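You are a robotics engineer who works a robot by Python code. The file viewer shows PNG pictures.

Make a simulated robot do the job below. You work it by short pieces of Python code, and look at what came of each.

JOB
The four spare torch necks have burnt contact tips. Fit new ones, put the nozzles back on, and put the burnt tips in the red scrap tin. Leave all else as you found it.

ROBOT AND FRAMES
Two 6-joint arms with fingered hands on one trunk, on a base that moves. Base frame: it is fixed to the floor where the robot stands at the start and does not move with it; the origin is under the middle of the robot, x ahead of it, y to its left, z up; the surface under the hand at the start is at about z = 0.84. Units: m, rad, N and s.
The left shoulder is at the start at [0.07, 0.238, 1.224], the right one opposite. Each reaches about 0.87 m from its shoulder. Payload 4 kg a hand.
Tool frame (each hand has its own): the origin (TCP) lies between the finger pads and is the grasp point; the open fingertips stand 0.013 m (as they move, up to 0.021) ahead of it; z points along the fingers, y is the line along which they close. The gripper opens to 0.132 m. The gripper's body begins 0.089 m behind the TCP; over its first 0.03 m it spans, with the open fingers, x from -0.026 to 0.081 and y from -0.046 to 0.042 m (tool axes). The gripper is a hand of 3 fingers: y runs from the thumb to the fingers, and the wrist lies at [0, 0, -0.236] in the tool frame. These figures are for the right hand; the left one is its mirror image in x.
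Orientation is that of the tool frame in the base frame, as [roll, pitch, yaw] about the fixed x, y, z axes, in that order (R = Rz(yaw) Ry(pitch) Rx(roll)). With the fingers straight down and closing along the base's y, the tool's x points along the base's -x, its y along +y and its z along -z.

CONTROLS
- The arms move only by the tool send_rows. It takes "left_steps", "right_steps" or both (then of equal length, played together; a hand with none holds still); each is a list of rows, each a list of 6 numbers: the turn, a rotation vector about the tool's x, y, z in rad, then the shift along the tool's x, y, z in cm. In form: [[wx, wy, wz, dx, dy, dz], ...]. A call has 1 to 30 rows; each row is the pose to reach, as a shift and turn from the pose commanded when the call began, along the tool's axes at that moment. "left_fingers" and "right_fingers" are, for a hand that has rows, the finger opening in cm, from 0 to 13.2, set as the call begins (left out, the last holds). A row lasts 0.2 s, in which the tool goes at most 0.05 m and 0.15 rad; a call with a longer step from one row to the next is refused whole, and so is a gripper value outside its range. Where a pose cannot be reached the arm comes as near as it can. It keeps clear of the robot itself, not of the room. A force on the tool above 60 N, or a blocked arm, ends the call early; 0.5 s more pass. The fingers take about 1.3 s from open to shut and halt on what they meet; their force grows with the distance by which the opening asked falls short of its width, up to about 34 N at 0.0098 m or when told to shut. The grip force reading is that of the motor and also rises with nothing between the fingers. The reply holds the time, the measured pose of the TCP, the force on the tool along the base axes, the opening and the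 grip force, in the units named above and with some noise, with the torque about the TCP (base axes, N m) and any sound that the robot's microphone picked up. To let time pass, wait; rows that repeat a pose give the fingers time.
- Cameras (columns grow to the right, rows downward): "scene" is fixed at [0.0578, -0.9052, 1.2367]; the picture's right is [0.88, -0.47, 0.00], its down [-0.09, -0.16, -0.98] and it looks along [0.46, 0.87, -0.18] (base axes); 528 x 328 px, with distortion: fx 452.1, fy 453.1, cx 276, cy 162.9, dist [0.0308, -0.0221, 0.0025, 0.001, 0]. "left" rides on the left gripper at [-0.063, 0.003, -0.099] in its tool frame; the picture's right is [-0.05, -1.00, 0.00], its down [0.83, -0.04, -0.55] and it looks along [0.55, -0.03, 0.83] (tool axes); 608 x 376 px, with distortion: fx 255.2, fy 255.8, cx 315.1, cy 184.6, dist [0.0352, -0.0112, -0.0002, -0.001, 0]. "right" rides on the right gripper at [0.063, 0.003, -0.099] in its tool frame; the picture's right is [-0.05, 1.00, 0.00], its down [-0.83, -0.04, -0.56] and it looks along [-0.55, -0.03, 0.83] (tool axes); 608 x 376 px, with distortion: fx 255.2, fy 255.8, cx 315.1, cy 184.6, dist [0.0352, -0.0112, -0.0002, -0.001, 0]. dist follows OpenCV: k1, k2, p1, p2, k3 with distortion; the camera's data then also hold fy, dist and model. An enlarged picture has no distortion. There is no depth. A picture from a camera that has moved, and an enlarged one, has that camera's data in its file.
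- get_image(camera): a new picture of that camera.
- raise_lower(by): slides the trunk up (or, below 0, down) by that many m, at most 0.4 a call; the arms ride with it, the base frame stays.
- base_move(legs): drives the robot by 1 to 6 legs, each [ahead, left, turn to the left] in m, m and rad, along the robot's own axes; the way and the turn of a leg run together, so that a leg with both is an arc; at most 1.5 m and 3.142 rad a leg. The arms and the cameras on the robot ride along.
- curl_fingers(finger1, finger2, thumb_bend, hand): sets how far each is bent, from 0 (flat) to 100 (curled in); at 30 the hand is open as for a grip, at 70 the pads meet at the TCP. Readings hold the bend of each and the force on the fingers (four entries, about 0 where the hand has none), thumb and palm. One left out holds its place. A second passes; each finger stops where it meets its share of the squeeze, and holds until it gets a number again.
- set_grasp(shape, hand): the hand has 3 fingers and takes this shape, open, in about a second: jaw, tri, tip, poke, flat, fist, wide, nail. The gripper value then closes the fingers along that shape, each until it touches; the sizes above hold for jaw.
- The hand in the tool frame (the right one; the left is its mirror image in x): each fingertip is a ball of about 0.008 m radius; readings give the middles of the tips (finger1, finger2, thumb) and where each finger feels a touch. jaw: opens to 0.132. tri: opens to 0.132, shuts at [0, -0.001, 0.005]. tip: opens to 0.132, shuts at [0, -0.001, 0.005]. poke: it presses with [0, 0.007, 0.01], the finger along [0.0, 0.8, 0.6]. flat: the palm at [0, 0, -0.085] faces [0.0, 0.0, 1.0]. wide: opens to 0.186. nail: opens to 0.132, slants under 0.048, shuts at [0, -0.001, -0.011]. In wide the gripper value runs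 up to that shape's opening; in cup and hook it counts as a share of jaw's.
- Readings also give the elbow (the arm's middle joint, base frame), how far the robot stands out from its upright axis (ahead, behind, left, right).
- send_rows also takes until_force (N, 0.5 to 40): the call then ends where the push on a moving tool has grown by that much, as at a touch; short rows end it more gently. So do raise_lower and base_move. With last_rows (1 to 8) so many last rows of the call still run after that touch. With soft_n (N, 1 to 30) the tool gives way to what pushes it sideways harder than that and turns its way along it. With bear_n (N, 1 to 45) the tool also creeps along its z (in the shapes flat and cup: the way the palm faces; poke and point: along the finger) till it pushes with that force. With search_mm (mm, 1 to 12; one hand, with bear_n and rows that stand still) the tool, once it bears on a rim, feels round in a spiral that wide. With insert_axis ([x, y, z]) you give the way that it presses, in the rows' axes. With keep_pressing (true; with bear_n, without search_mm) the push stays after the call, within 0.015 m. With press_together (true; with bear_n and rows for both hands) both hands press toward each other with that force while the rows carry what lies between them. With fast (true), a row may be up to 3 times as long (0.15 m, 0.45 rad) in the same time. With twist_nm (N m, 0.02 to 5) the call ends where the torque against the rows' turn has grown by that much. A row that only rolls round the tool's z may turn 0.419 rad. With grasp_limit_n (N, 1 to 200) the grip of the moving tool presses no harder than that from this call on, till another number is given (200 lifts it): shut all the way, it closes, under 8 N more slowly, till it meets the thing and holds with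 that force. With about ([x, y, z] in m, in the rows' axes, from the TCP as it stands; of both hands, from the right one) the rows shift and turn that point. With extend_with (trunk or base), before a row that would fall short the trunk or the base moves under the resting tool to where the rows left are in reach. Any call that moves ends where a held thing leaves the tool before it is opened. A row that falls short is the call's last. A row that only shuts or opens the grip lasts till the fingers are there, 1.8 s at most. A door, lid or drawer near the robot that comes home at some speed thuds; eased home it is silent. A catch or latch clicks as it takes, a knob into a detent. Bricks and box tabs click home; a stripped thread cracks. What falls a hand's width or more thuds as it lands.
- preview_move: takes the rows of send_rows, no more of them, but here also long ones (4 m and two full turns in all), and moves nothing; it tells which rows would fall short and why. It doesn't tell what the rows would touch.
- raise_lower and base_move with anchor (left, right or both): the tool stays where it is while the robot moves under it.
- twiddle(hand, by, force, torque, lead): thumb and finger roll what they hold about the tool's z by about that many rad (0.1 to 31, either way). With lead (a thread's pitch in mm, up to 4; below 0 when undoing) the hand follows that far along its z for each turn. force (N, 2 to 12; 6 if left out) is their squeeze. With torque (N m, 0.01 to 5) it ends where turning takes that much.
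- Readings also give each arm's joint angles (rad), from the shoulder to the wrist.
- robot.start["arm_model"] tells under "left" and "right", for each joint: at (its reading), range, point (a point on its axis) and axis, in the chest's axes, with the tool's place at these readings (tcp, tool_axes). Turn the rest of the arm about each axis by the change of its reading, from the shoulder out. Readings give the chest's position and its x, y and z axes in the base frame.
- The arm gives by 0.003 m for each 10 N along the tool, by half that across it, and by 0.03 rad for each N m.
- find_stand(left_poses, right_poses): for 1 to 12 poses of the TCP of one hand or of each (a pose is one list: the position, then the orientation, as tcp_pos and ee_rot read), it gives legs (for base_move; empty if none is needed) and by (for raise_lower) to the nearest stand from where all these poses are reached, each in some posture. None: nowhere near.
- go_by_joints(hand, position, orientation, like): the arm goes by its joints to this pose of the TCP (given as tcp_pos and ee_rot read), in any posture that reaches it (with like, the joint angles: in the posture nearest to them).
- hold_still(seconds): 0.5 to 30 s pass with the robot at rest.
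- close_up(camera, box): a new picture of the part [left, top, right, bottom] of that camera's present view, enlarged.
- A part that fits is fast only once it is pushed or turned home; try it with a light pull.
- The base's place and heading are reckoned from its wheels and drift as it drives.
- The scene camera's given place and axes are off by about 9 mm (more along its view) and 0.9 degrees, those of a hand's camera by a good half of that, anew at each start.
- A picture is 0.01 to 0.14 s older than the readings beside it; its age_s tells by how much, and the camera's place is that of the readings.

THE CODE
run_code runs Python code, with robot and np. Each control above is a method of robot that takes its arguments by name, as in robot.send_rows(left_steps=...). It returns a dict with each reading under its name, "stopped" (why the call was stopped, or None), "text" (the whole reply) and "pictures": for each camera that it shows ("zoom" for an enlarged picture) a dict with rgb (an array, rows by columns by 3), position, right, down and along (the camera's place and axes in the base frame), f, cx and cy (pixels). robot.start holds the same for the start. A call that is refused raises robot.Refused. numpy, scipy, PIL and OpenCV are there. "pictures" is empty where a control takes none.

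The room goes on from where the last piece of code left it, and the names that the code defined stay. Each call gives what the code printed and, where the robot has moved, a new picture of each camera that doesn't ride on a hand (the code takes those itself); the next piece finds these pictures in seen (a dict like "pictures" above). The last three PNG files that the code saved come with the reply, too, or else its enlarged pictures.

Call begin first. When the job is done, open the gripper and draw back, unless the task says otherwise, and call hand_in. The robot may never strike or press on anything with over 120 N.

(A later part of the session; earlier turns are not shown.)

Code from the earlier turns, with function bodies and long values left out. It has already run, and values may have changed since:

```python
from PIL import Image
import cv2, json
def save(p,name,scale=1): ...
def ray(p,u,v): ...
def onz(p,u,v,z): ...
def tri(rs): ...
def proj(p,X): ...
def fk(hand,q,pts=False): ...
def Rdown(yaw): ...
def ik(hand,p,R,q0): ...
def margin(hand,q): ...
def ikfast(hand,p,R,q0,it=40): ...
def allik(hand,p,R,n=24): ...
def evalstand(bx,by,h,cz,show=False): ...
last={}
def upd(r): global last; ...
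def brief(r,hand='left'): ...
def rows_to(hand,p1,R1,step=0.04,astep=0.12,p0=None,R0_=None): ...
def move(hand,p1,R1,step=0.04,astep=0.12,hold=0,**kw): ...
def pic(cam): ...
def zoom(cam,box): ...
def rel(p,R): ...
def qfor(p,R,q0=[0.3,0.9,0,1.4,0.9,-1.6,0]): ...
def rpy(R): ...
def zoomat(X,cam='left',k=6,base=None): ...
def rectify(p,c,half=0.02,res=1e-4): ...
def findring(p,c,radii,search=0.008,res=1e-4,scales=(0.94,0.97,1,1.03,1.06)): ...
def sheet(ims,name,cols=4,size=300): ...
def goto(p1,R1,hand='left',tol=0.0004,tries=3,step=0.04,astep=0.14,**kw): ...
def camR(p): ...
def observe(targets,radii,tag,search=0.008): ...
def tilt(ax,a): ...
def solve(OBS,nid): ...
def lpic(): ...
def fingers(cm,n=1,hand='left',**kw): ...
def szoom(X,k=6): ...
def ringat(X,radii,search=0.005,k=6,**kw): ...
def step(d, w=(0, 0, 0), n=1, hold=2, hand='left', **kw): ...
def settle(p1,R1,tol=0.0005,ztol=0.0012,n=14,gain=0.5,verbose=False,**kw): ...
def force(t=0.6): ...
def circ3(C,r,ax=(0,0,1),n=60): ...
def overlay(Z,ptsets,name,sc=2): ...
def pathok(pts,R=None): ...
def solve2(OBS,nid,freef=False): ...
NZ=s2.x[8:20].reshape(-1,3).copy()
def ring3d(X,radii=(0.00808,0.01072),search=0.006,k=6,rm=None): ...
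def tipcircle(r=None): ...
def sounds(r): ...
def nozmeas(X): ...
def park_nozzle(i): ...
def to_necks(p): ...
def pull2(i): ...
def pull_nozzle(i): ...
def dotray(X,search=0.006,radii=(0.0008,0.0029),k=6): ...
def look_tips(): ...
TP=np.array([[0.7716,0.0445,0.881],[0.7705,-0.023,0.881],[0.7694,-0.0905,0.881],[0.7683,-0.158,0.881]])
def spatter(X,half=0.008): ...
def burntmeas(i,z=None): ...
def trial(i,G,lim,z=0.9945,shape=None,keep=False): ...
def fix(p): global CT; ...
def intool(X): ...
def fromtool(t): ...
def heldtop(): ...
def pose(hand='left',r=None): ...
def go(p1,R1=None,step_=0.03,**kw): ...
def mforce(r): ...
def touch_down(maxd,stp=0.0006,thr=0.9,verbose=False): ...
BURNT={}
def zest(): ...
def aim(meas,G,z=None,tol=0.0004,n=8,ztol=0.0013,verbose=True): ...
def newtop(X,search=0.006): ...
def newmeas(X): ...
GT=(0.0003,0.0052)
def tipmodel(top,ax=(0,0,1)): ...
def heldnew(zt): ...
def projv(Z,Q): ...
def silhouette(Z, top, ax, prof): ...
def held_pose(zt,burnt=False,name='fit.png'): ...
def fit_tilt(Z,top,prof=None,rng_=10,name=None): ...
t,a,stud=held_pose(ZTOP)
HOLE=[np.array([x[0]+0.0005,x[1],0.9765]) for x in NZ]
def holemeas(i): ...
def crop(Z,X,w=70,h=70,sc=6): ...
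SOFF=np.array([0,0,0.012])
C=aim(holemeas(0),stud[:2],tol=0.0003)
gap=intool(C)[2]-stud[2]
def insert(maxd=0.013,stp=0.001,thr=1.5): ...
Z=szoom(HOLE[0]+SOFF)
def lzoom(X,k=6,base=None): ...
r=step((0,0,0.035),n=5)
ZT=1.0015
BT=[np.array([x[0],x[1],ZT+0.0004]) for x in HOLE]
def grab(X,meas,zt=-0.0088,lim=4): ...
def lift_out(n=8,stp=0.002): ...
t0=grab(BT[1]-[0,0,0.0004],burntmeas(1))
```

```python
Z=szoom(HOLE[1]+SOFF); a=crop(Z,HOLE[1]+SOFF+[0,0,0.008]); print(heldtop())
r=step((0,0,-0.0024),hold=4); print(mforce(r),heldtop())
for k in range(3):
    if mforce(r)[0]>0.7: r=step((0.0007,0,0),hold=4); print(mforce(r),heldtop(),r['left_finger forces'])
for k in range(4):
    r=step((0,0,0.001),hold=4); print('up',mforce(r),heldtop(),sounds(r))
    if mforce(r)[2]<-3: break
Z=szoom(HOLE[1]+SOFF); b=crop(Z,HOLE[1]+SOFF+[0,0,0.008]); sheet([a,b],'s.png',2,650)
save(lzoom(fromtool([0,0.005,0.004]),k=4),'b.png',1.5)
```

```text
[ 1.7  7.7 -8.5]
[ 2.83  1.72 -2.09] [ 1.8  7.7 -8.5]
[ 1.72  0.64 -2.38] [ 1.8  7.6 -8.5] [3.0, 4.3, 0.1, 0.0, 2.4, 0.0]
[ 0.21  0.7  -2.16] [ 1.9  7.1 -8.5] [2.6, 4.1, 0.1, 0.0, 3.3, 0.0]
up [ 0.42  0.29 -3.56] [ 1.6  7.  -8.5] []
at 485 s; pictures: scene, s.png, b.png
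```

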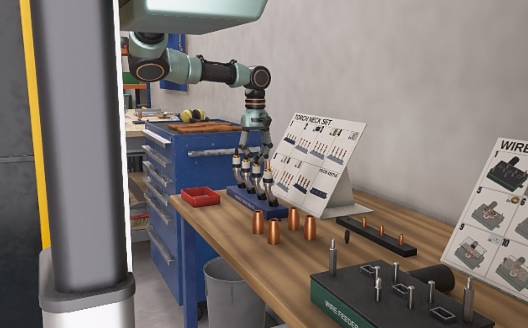

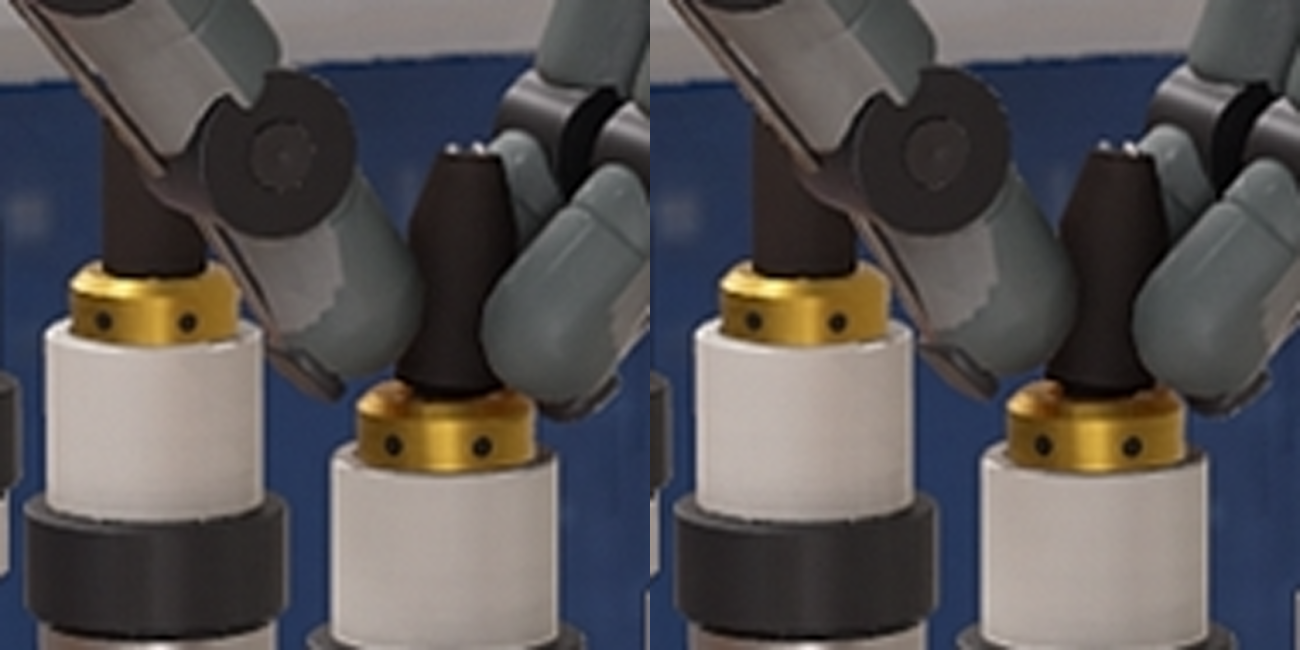

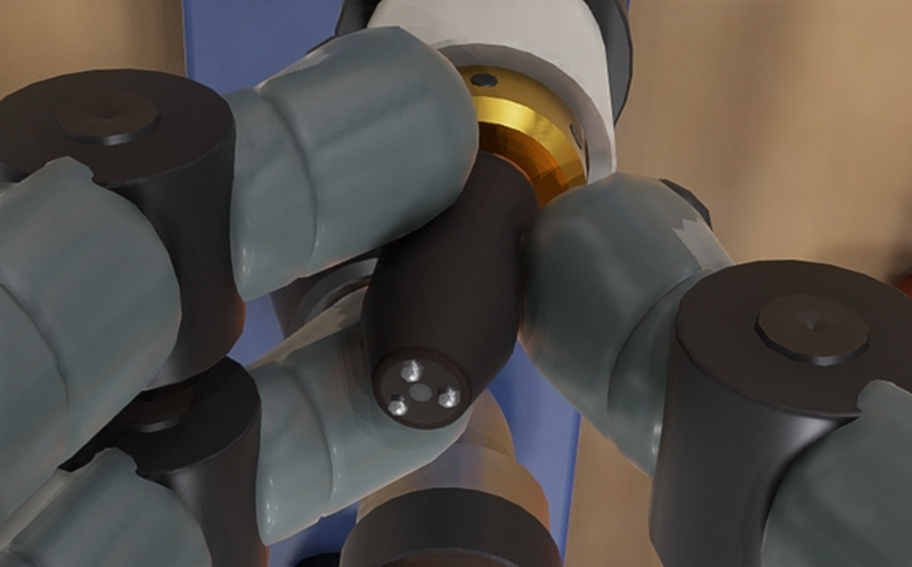

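```python
r=fingers(1.0,1); r=fingers(2.2,2)
Z=szoom(HOLE[1]+SOFF); a=crop(Z,HOLE[1]+SOFF+[0,0,0.008])
def pinch(X,meas,zt=-0.0095,lim=3,tries=5,G=None,maxmove=0.0012):
    G=np.array(G or GT,float)
    for k in range(tries):
        C=aim(meas,G,z=X[2]+zt,verbose=False); t0=intool(C); zt_=float(np.clip(zest()-X[2],zt-0.0007,zt+0.0007))
        r=fingers(0,3,grasp_limit_n=lim); F=force(1.0)[0]
        lpic(); Xc=fromtool(t0); C1=meas(Xc); t1=intool(C1); d=t1-t0
        print('pinch',k,'from',(t0*1000).round(1),'moved',(d*1000).round(1),'F',F,(np.array(r['left_fingertips'])*1000).round(1).tolist(),last['left_finger forces'])
        if np.hypot(*d[:2])<maxmove and np.hypot(*F[:2])<2.0: return zt_,True
        if k<tries-1:
            fingers(1.0,1); fingers(2.2,2); G[1]=np.clip(G[1]+0.3*d[1],0.004,0.0075)
    return zt_,False
def burntmeas(X0):
    def f(X=None):
        C,a,vis=spatter(X0 if X is None else X); assert C is not None; return C
    return f
def newmeas(X0):
    def f(X=None):
        C,rr,q,vis=newtop(X0 if X is None else X); assert q>0.5,q; return C
    return f
GT=(0.0003,0.0058)
zt,ok=pinch(BT[1]-[0,0,0.0004],burntmeas(BT[1]))
Z=szoom(HOLE[1]+SOFF); b=crop(Z,HOLE[1]+SOFF+[0,0,0.008]); sheet([a,b],'s.png',2,650)
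```

```text
pinch 0 from [ 0.4  5.9 -9. ] moved [1.1 1.4 0. ] F [2.4 1.4 0.3] [[-11.7, 13.2, 6.3], [12.4, 6.7, 6.3], [-0.6, -8.2, 3.1]] [3.2, 3.3, 0.0, 0.0, 1.2, 0.0]
pinch 1 from [  0.5   6.3 -10.7] moved [0.6 1.7 0. ] F [ 3.1 -0.1  0.6] [[-11.7, 13.2, 5.6], [12.1, 11.2, 6.0], [-0.4, -7.4, 2.8]] [2.4, 2.2, 0.1, 0.1, 0.9, 0.0]
pinch 2 from [  0.1   6.5 -11.2] moved [0.6 1.5 0. ] F [ 3.2  0.4 -0.4] [[-12.3, 12.6, 6.1], [12.4, 11.3, 5.7], [0.6, -7.6, 2.8]] [2.1, 2.3, 0.0, 0.0, 0.8, 0.0]
pinch 3 from [ 0.3  7.6 -9.4] moved [0.9 2.4 0. ] F [1.5 2.3 1.6] [[-11.6, 16.3, 5.5], [12.2, 9.1, 6.2], [-0.9, -6.0, 3.8]] [3.1, 3.7, 0.1, 0.0, 2.3, 0.0]
pinch 4 from [ 1.   7.9 -9.7] moved [-0.1  0.8 -0. ] F [ 3.3  0.7 -0.7] [[-11.8, 15.6, 4.4], [12.0, 9.0, 6.0], [0.2, -7.2, 2.9]] [2.7, 4.0, 0.0, 0.1, 1.6, 0.0]
at 517 s; pictures: scene, s.png
```

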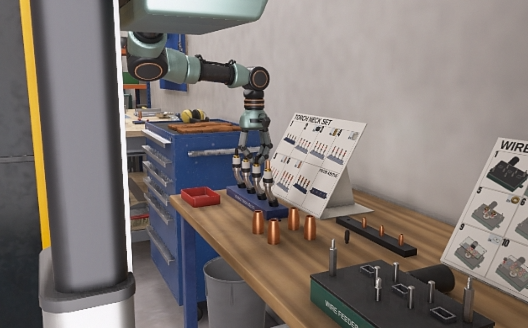

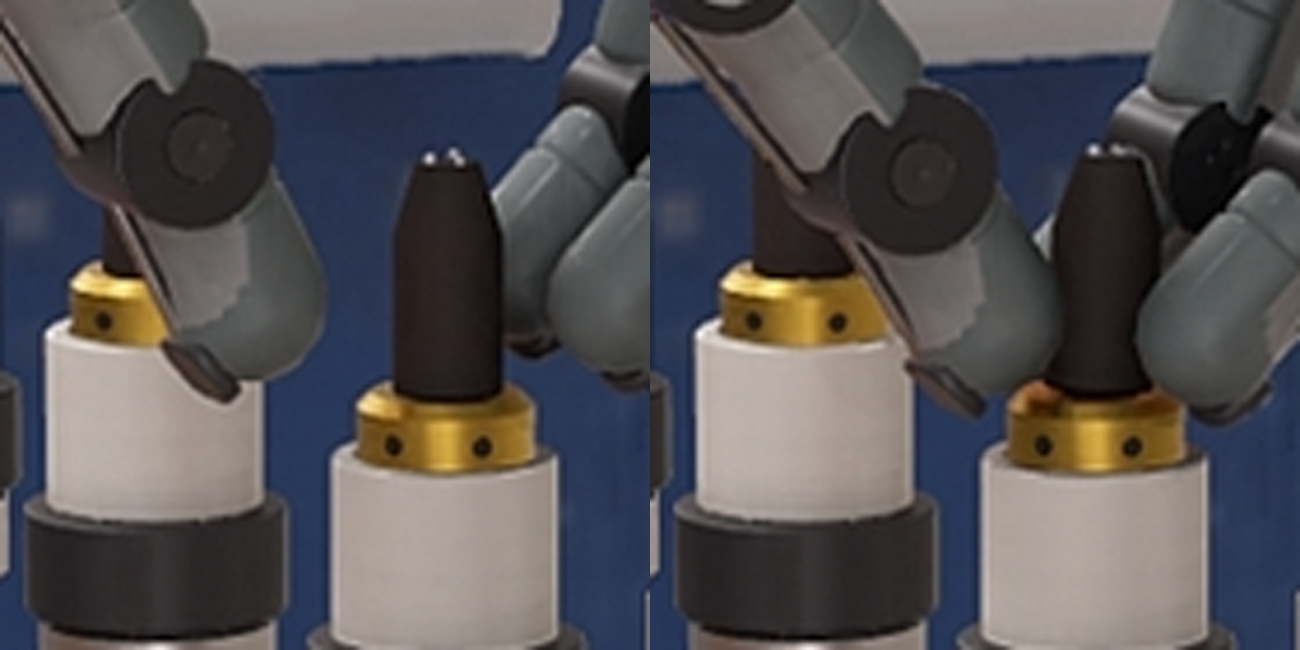

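```python
fingers(1.0,1); fingers(2.2,2)
GT=(0.0003,0.0052)
zt,ok=pinch(BT[1]-[0,0,0.0004],burntmeas(BT[1]),zt=-0.0062,tries=3)
Z=szoom(HOLE[1]+SOFF); a=crop(Z,HOLE[1]+SOFF+[0,0,0.008])
if ok:
    lift_out(11,0.0012)
    r=step((0,0,0.02),n=4)
    t,a_,stud=held_pose(zt,burnt=True)
Z=szoom(HOLE[1]+SOFF); b=crop(Z,HOLE[1]+SOFF+[0,0,0.03]); sheet([a,b],'s.png',2,650)
```

```text
pinch 0 from [ 0.4  5.  -6.6] moved [ 1.5 -2.5  0. ] F [0.9 0.1 0.4] [[-11.4, 8.9, 6.2], [11.2, 7.9, 3.8], [0.0, -10.1, 4.8]] [3.5, 1.7, 0.0, 0.0, 2.7, 0.0]
pinch 1 from [ 0.2  4.6 -8.3] moved [-0.1  0.7 -0. ] F [-1.1  0.4  0.3] [[-12.0, 10.5, 5.3], [12.3, 9.0, 5.0], [-0.2, -9.4, 4.3]] [2.0, 1.8, 0.0, 0.0, 2.8, 0.0]
[-0.1 -0.4 -0.1] [ 0.4  0.  -0.5] [ 0.5  0.  -0.8] [ 0.9  0.1 -0.7] [ 0.2 -0.1 -0.2] [ 0.3  0.  -0.3] [ 0.1 -0.2  0.2] [-0.   0.1 -0.5] [-0.1 -0.2 -0.3] [ 0.1 -0.4 -0.2] [ 0.2  0.3 -0.7]
top [ 0.9  5.5 -6.9] tilt [0.   1.25] stud [ 0.9  4.8 27.1]
at 541 s; pictures: scene, fit.png, s.png
```

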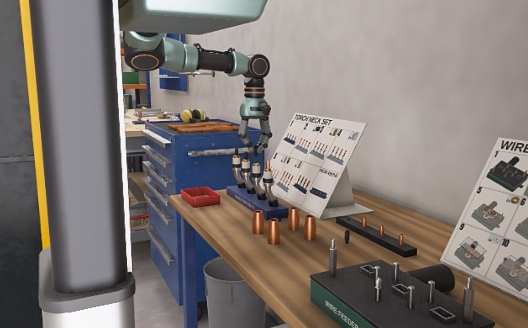

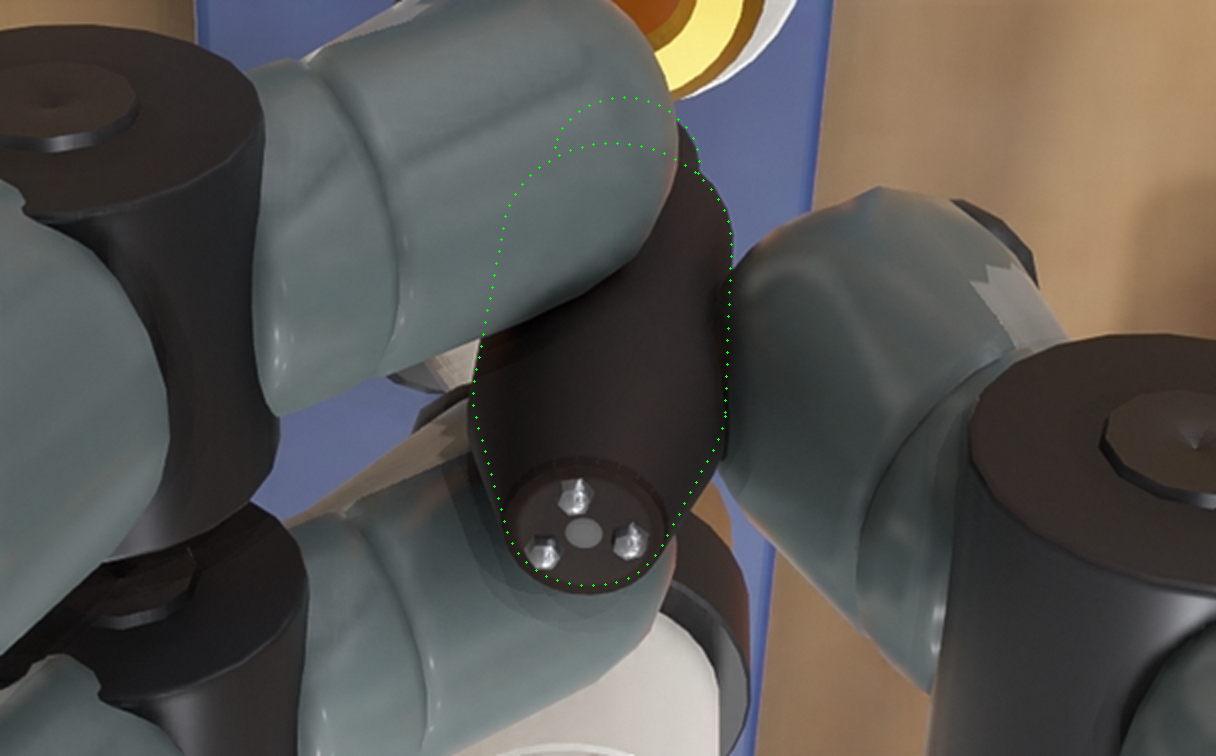

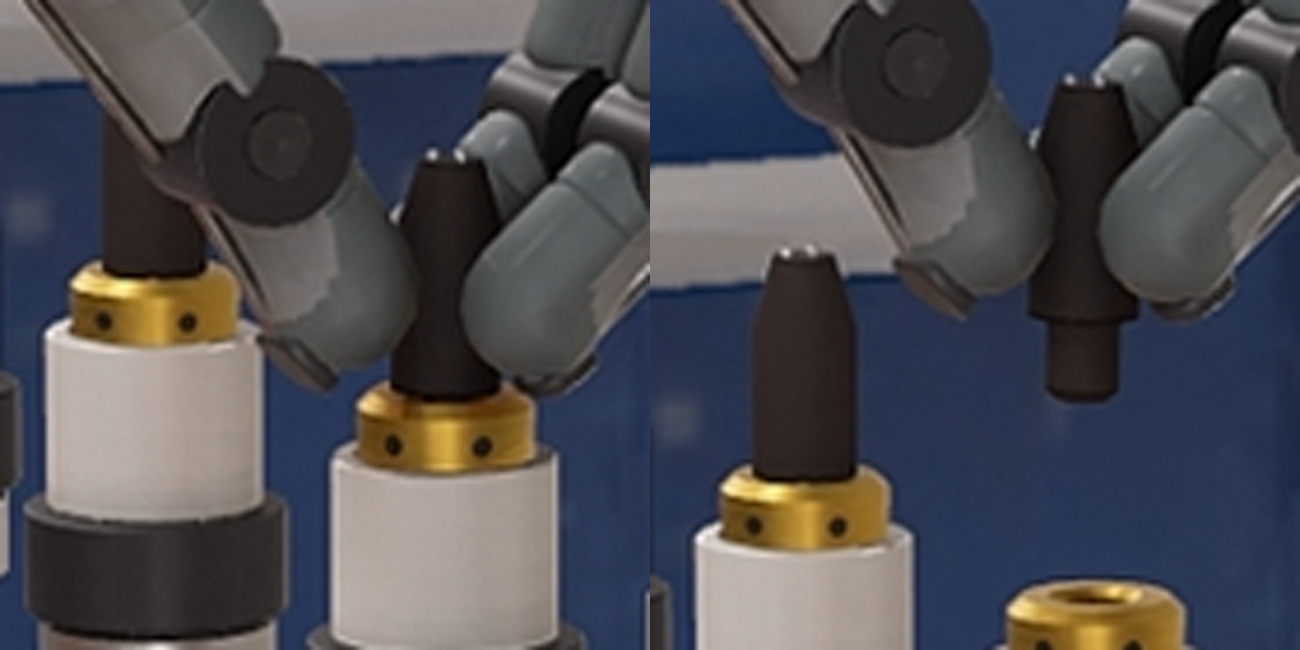

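```python
def to_strip(p):
    go((0.612,0.16,1.035)); go((0.62,0.11,0.98)); go((0.66,0.05,0.96)); go((p[0],p[1],0.93) if p[1]>-0.1 else (p[0],-0.09,0.93)); go(p)
def from_strip(p):
    q=pose()[0]; go((q[0],max(q[1],-0.09),0.93)); go((0.66,0.05,0.965)); go((0.62,0.11,0.98)); go((0.612,0.14,1.035)); go(p)
SH=[x-[0,0,0.025] for x in TP]
to_strip(SH[0]+[-0.005,0.004,0.058])
t,a_,stud=held_pose(zt,burnt=True)
C,rr,q,vis=ringat(SH[0],[0.0045],search=0.004,scales=(0.9,0.95,1,1.05,1.1)); print(C,rr*1000,q,intool(C))
Image.fromarray(cv2.resize(vis,None,fx=3,fy=3)).save('v.png')
```

```text
top [ 0.8  5.8 -6.9] tilt [-11.    -0.75] stud [ 7.3  6.3 26.5]
[0.7716 0.0455 0.856 ] [4.464] 1.0 [-0.0047  0.0042  0.058 ]
at 548 s; pictures: scene, fit.png, v.png
```

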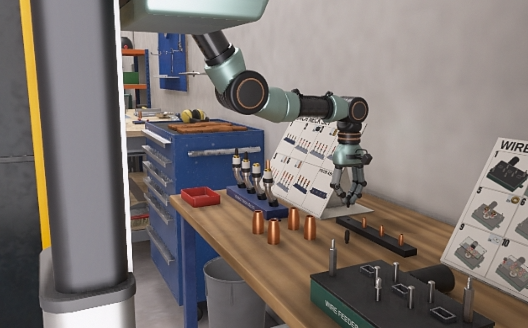

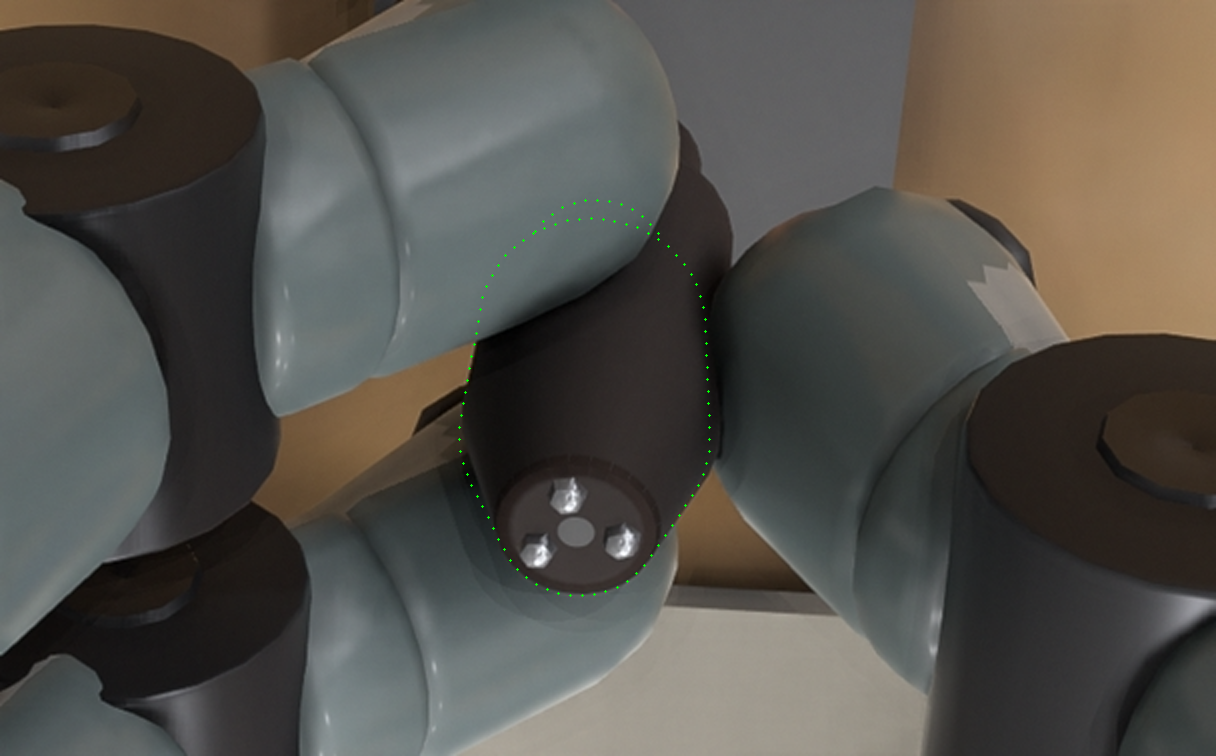

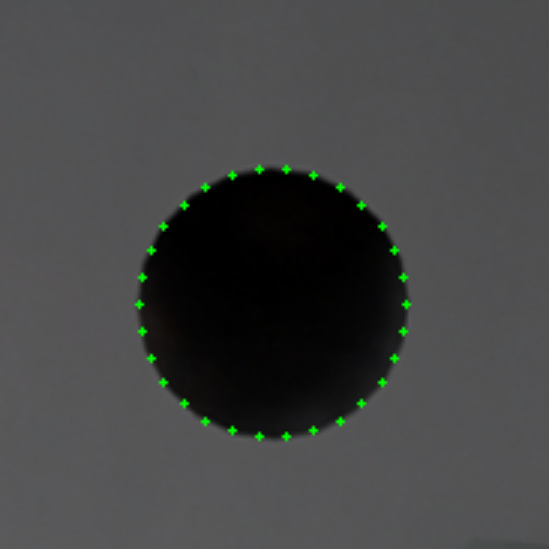

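```python
def stripmeas(k):
    def f():
        C,rr,q,vis=ringat(SH[k],[0.0045],search=0.004,scales=(0.95,1,1.05)); assert q>0.45,q; return C
    return f
stud=np.array([0.0009,0.0047,0.0271])
C=aim(stripmeas(0),stud[:2],tol=0.0003); gap=zest()-SH[0][2]-stud[2]; print('gap',gap)
r=step((0,0,-(gap-0.003)),n=6,until_force=3); print(sounds(r))
Z=szoom(SH[0]+SOFF); a=crop(Z,SH[0]+SOFF+[0,0,0.008])
d,F=insert(0.013)
Z=szoom(SH[0]+SOFF); b=crop(Z,SH[0]+SOFF+[0,0,0.008]); sheet([a,b],'s.png',2,650)
```

```text
aim 4 in tool [ 0.9  4.9 57.5] tcp [0.7665 0.0452 0.9135] z 0.9141
gap 0.030582961344572626
[]
1:[-0.7  0.6  0.2] 2:[-1.   0.7 -0. ] 3:[-0.6  0.5  0. ] 4:[-0.8  0.6 -0.4] 5:[-0.7  0.4  0. ] 6:[-0.8  0.3  0. ] 7:[-0.4  0.6  0.2] 8:[-1.   0.6  0.4] 9:[-0.6  0.6  0.2] 10:[-1.   0.8 -0. ] 11:[-0.6  0.5  0.3] 12:[-0.8  0.4 -0.2] 13:[-0.9  0.7  0.2]
at 567 s; pictures: scene, s.png
```

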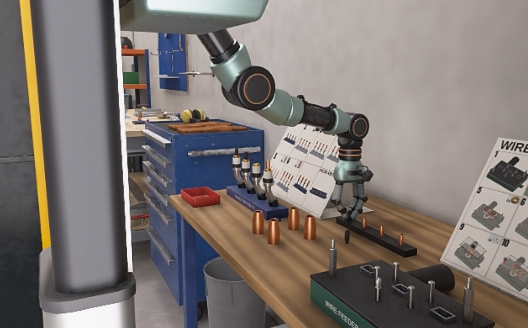

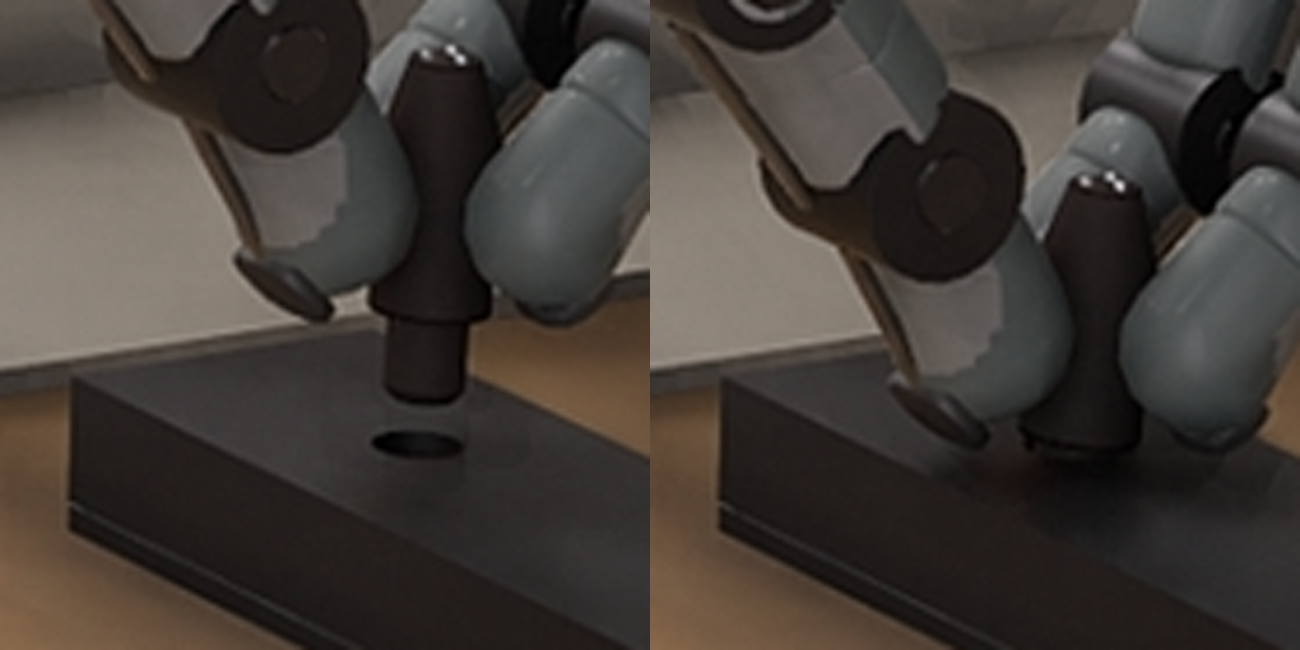

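```python
def release_up():
    fingers(1.0,1); fingers(2.6,2); return step((0,0,0.036),n=5)
def pick_tip(X,meas,zt=-0.0075,burnt=False):
    go(X+[-0.005,0,0.028]); C=meas()
    go([C[0]-0.005,C[1],X[2]+zt],step=0.008,until_force=4)
    zt_,ok=pinch(X,meas,zt=zt,tries=5,maxmove=0.0015)
    if not ok: raise RuntimeError('no straight pinch')
    lift_out(7,0.002); step((0,0,0.02),n=4); return zt_
def over_neck(i,zt):
    t,a_,stud=held_pose(zt)
    C=aim(holemeas(i),stud[:2],tol=0.0003); gap=intool(C)[2]-stud[2]; print('gap',gap)
    r=step((0,0,-(gap-0.003)),n=6,until_force=3); print(sounds(r))
    Z=szoom(HOLE[i]+SOFF); Image.fromarray(crop(Z,HOLE[i]+SOFF+[0,0,0.008])).save('z0.png')
release_up(); BURNT[1]=TP[0].copy()
zt=pick_tip(TP[1],newmeas(TP[1]))
from_strip(HOLE[1]+[-0.005,0,0.056])
over_neck(1,zt)
```

```text
pinch 0 from [ 0.6  5.6 -6. ] moved [ 0.4 -1.  -0. ] F [0.2 0.3 1.3] [[-11.7, 8.8, 5.7], [11.9, 7.7, 4.5], [0.4, -8.5, 4.5]] [2.6, 2.4, 0.0, 0.1, 3.5, 0.0]
[ 0.3 -0.  -0.3] [-0.4 -0.3 -0.2] [-0.1 -0.2 -0.3] [ 0.5 -0.1  0.1] [ 0.2  0.2 -0.2] [ 0.  -0.1 -0.1] [-0.2  0.1 -0.3]
top [ 0.2  5.2 -6.8] tilt [-0.75  1.25] stud [ 0.6  4.4 27.2]
aim 4 in tool [ 0.8  4.8 56. ] tcp [0.6107 0.2977 1.0329] z 1.0332
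gap 0.028838798623952645
[]
at 599 s; pictures: scene, fit.png, z0.png
```

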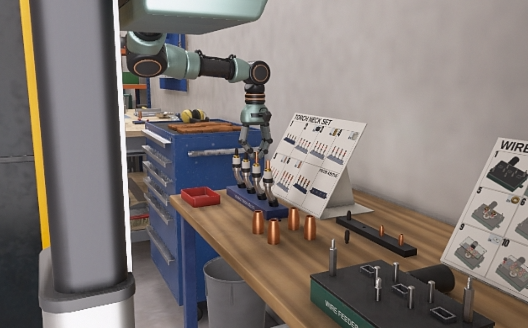

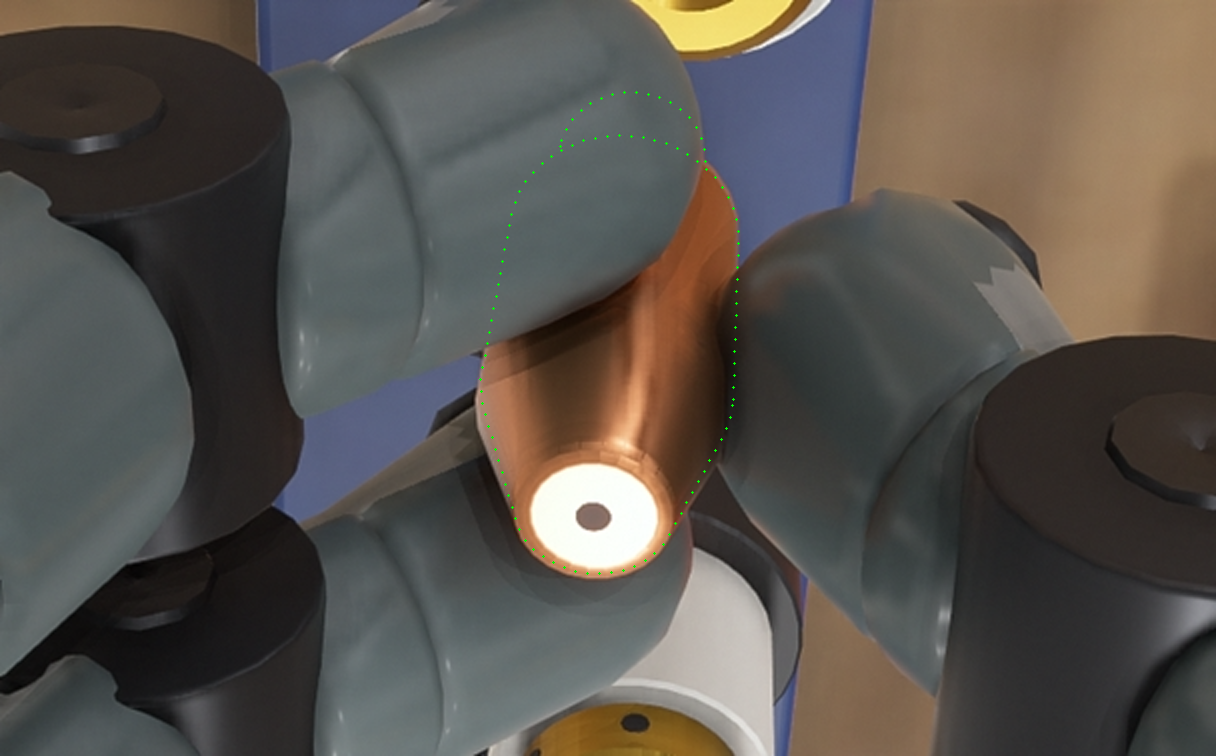

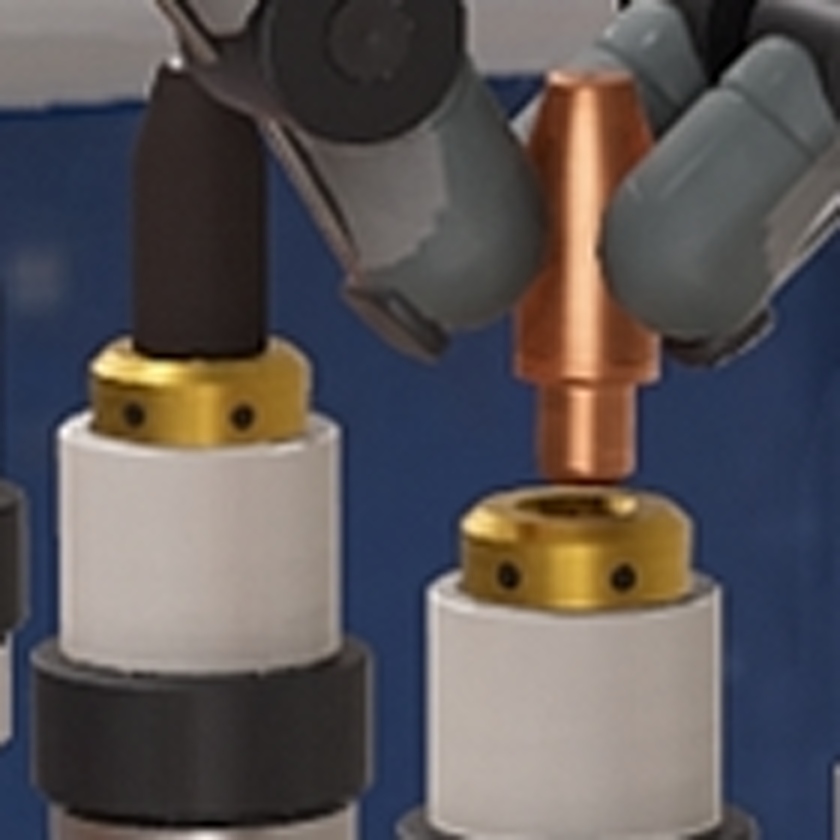

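```python
SR=np.array([0.896,-0.444,0])
step(-0.0007*SR,hold=2)
d,F=insert(0.014)
Z=szoom(HOLE[1]+SOFF); a=crop(Z,HOLE[1]+SOFF+[0,0,0.008])
if d>0.0095:
    release_up()
    zt=pick_tip(BT[2]-[0,0,0.0004],burntmeas(BT[2]),zt=-0.0068)
    t,a_,stud=held_pose(zt,burnt=True)
Z=szoom(HOLE[1]+SOFF); b=crop(Z,HOLE[1]+SOFF+[0,0,0.012],100,100); sheet([a,b],'s.png',2,650)
```

```text
1:[ 0.4 -0.3  1.2] 2:[ 0.3 -0.4  1.2] 3:[ 0.3 -0.3  0.8] 4:[ 0.5 -0.5  1.3] 5:[ 0.6 -0.1  1.2] 6:[ 1.2 -0.3  1. ] 7:[1.1 0.  1. ] 8:[ 0.4 -0.2  0.9] 9:[ 0.9 -0.   1. ] 10:[0.6 0.  1.4] 11:[ 0.6 -0.5  1.2] 12:[1.  0.2 2.7]
pinch 0 from [ 0.5  5.4 -7.2] moved [ 1.  -0.8 -0. ] F [ 0.1 -0.8  0.1] [[-12.0, 9.4, 6.7], [11.8, 7.2, 5.7], [0.0, -8.8, 4.5]] [2.5, 1.1, 0.0, 0.0, 2.4, 0.0]
[-0.3  0.1  0.1] [ 0.2  0.  -0.6] [ 0.5  0.2 -0.2] [-0.1 -0.1 -0.4] [ 0.2  0.2 -0.1] [-0.3  0.2 -0.2] [ 0.  -0.3 -0.4]
top [ 0.7  4.6 -7.3] tilt [ 0.5 -0.5] stud [ 0.4  4.9 26.7]
at 633 s; pictures: scene, fit.png, s.png
```

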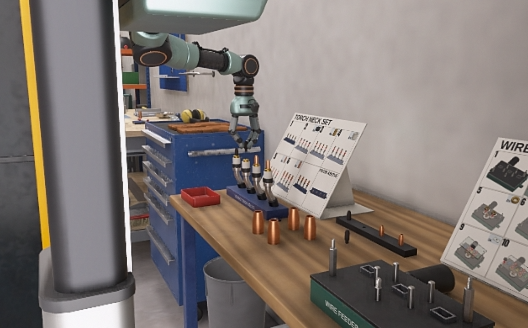

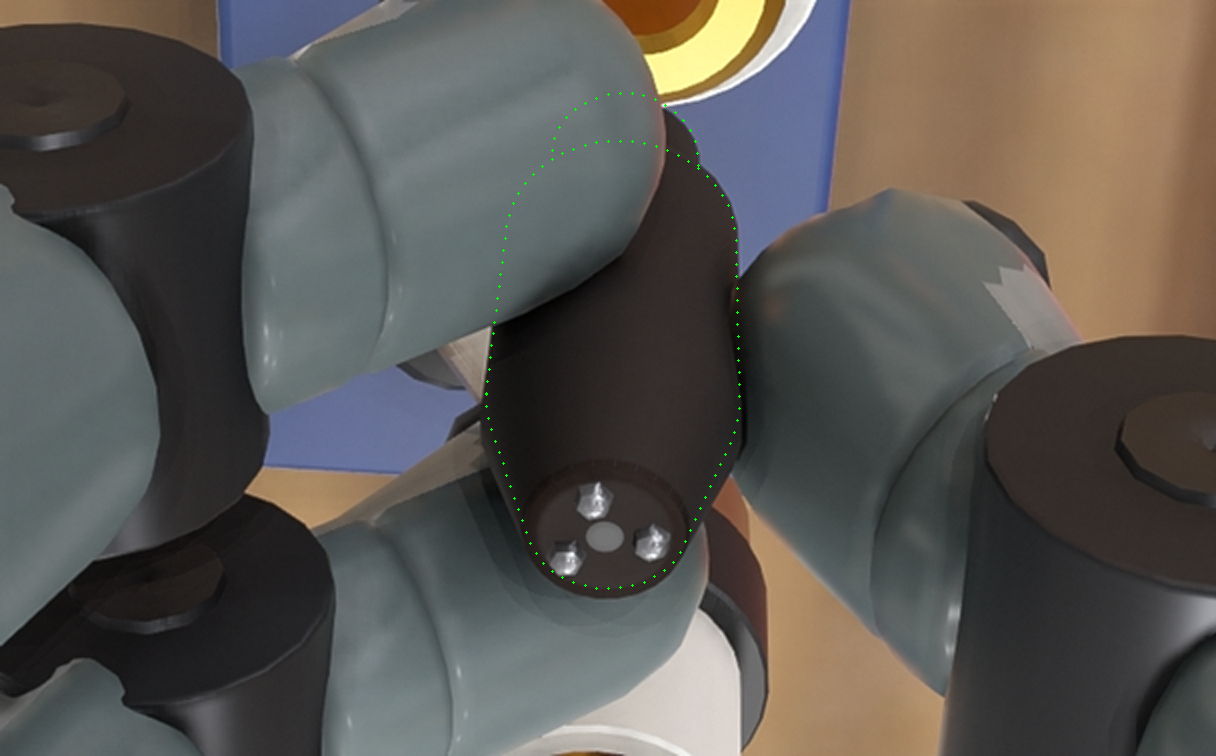

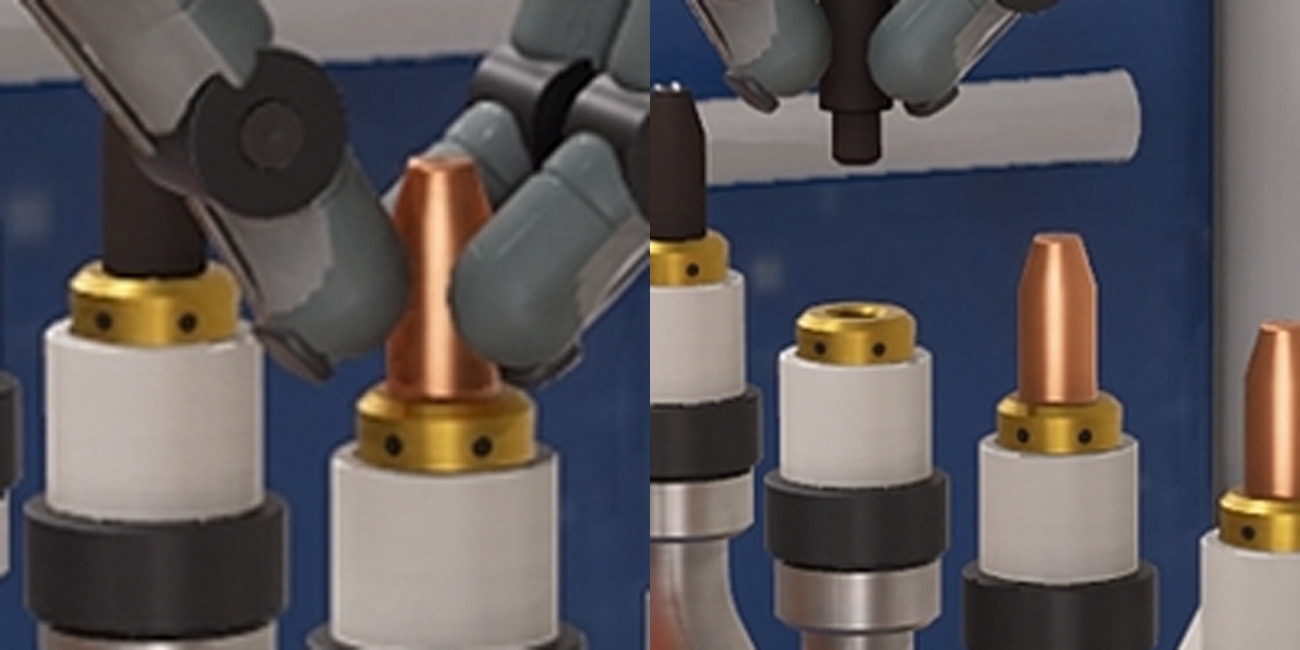

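```python
def to_strip(p):
    q=pose()[0]; go((q[0],q[1],1.047)); go((0.614,0.15,1.047)); go((0.62,0.11,0.98)); go((0.66,0.05,0.96)); go((p[0],max(p[1],-0.09),0.93)); go(p)
def from_strip(p):
    q=pose()[0]; go((q[0],max(q[1],-0.09),0.93)); go((0.66,0.05,0.965)); go((0.62,0.11,0.98)); go((0.614,0.15,1.047)); go((p[0],p[1],1.047)); go(p)
BIAS=np.array([-0.0006,0.0003,0])
def into_strip(k,stud):
    to_strip(SH[k]+[-0.005,0.002,0.058])
    C=aim(stripmeas(k),(stud+BIAS)[:2],tol=0.0003); gap=zest()-SH[k][2]-stud[2]; print('gap',gap)
    r=step((0,0,-(gap-0.002)),n=6,until_force=3); print(sounds(r))
    Z=szoom(SH[k]+SOFF); a=crop(Z,SH[k]+SOFF+[0,0,0.008])
    d,F=insert(0.013,thr=1.8)
    Z=szoom(SH[k]+SOFF); b=crop(Z,SH[k]+SOFF+[0,0,0.008]); sheet([a,b],'s.png',2,650)
    return d
def over_neck(i,zt):
    t,a_,stud=held_pose(zt); assert np.abs(a_).max()<7
    C=aim(holemeas(i),(stud+BIAS)[:2],tol=0.0003); gap=intool(C)[2]-stud[2]; print('gap',gap)
    r=step((0,0,-(gap-0.003)),n=6,until_force=3); print(sounds(r))
    Z=szoom(HOLE[i]+SOFF); Image.fromarray(crop(Z,HOLE[i]+SOFF+[0,0,0.008])).save('z0.png')
d=into_strip(1,stud)
if d>0.0095:
    release_up(); BURNT[2]=TP[1].copy()
    zt=pick_tip(TP[2],newmeas(TP[2]),zt=-0.008)
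    from_strip(HOLE[2]+[-0.005,0,0.056])
    over_neck(2,zt)
```

```text
aim 5 in tool [-0.6  5.4 55.3] tcp [ 0.7645 -0.0222  0.9113] z 0.9126
gap 0.02920126811084072
[]
1:[-0.2 -0.7 -0.2] 2:[ 0.2 -0.6  0.1] 3:[-0.3 -0.8 -0.1] 4:[-0.1 -0.7 -0.2] 5:[-0.1 -0.6  0.3] 6:[0.3 0.  0.7] 7:[ 0.2 -0.2  0.1] 8:[ 0.3 -0.5  0.2] 9:[ 0.3 -0.2 -0.1] 10:[-0.  -0.8 -0.2] 11:[-0.  -0.4  0.1] 12:[ 0.3 -0.8 -0. ] 13:[-0.1 -0.7  0.1]
pinch 0 from [ 0.7  4.9 -6.9] moved [0.  1.4 0. ] F [-0.4  0.1 -0.4] [[-12.3, 8.6, 4.5], [11.7, 10.1, 6.3], [-0.2, -7.3, 3.7]] [1.6, 3.1, 0.0, 0.0, 3.3, 0.0]
[ 0.4  0.1 -0.2] [-0.1 -0.2 -0.1] [-0.  -0.4 -0.6] [ 0.   0.2 -0.5] [ 0.   0.1 -0.7] [-0.  -0.2 -0.2] [ 0.3  0.2 -0.2]
top [ 0.2  7.1 -7.3] tilt [1. 5.] stud [-0.4  4.2 26.6]
aim 5 in tool [-1.2  4.7 57.5] tcp [0.6098 0.3815 1.0331] z 1.0334
gap 0.030891024968454858
[]
at 694 s; pictures: scene, s.png, fit.png, z0.png
```

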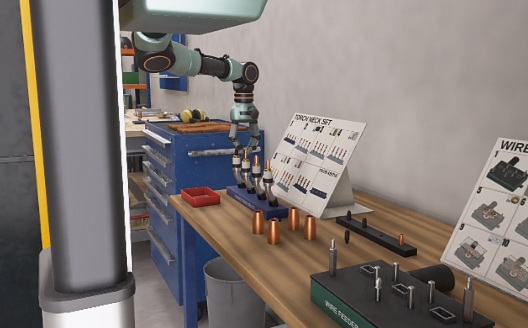

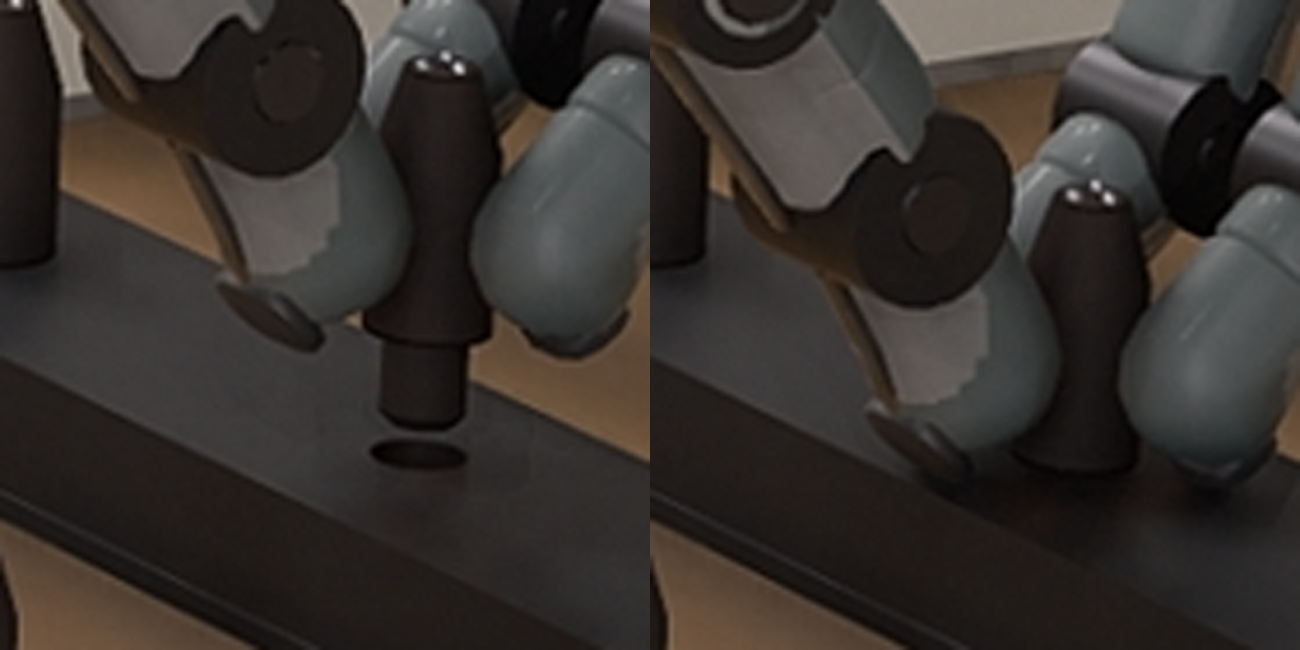

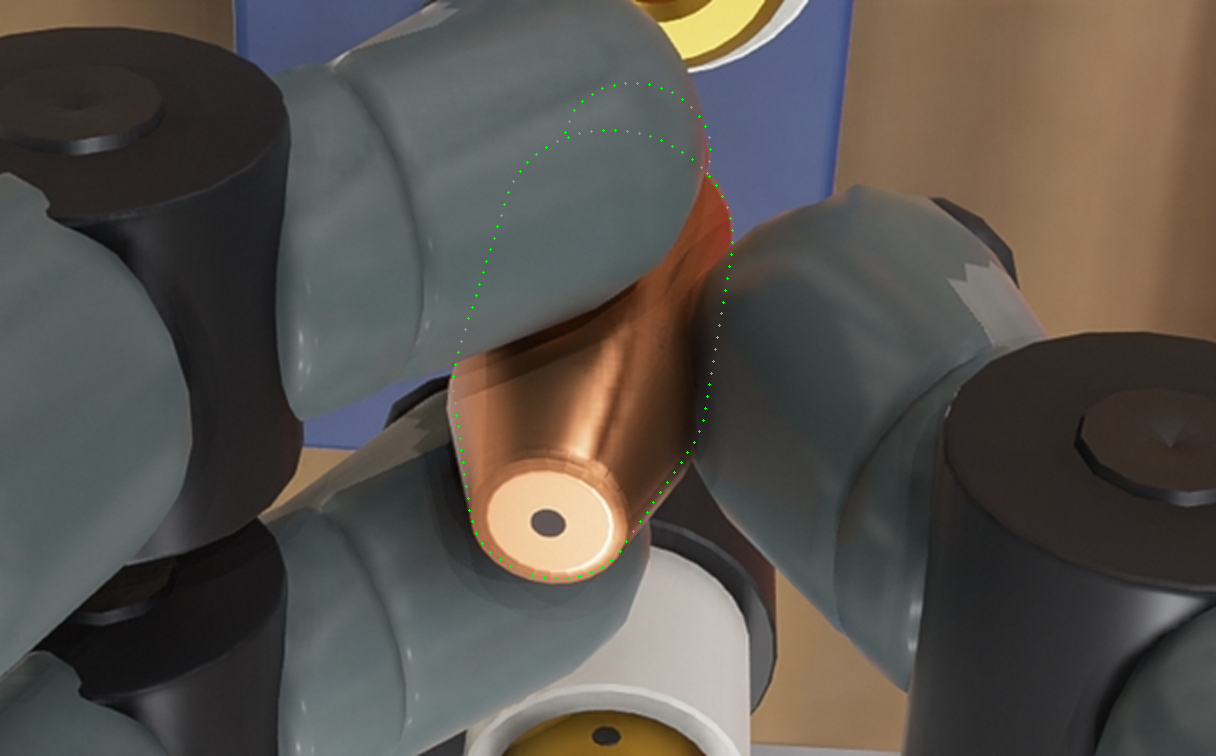

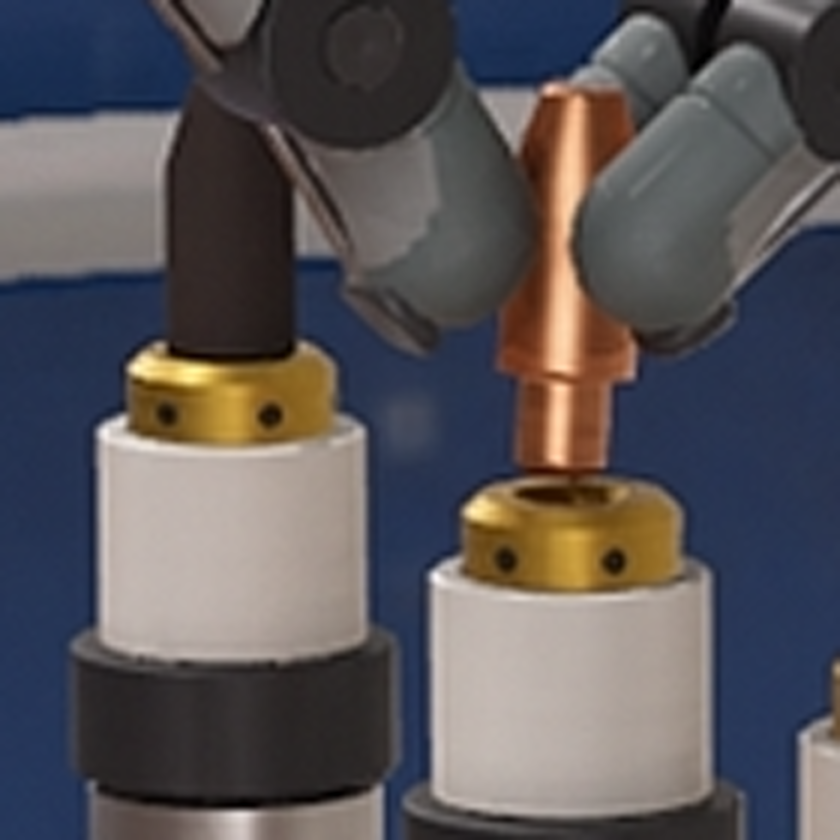

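```python
step(0.0008*SR,hold=2)
d,F=insert(0.014,thr=1.8)
Z=szoom(HOLE[2]+SOFF); a=crop(Z,HOLE[2]+SOFF+[0,0,0.008])
if d>0.0085:
    release_up()
    zt=pick_tip(BT[3]-[0,0,0.0004],burntmeas(BT[3]),zt=-0.0068)
    t,a_,stud=held_pose(zt,burnt=True)
Z=szoom(HOLE[2]+SOFF); b=crop(Z,HOLE[2]+SOFF+[0,0,0.012],100,100); sheet([a,b],'s.png',2,650)
```

```text
1:[-0.8 -0.4 -0.3] 2:[-1.1 -1.1  0.6] 3:[-0.7 -1.   0.6] 4:[-0.9 -1.2 -0.2] 5:[-0.9 -1.  -0.1] 6:[-0.7 -1.1 -0.1] 7:[-1.  -1.5  0.1] 8:[-0.8 -1.4  0.4] 9:[-1.1 -2.   1.3] 10:[-1.5 -2.4  1.6] 11:[-1.4 -2.6  3. ]
pinch 0 from [-0.   5.4 -6.3] moved [ 2.8 -2.6 -0. ] F [ 0.6 -0.9  0.1] [[-12.2, 9.2, 6.2], [11.9, 7.0, 5.7], [-0.1, -9.9, 3.9]] [3.1, 1.6, 0.0, 0.1, 2.8, 0.0]
pinch 1 from [ 0.1  5.  -6.7] moved [ 1.3 -0.8 -0. ] F [ 0.7 -0.3  0.3] [[-11.3, 8.5, 5.6], [11.6, 8.8, 5.4], [0.0, -8.7, 3.8]] [2.7, 1.5, 0.0, 0.0, 2.6, 0.0]
pinch 2 from [ 0.2  4.5 -6.9] moved [0.5 1.  0. ] F [-0.6 -0.4  0. ] [[-12.1, 9.3, 5.5], [12.0, 8.5, 5.2], [0.1, -8.3, 4.0]] [2.9, 1.8, 0.1, 0.1, 3.6, 0.1]
[-0.6 -0.4 -0.4] [-0.6 -0.3 -0.5] [ 0.1 -0.4 -0.3] [-0.4 -0.1 -0.5] [ 0.  -0.  -0.2] [-0.2  0.2 -0. ] [ 0.2 -0.3 -0. ]
top [ 0.   9.1 -6.4] tilt [-1.    9.75] stud [ 0.6  3.3 27.1]
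at 740 s; pictures: scene, fit.png, s.png
```

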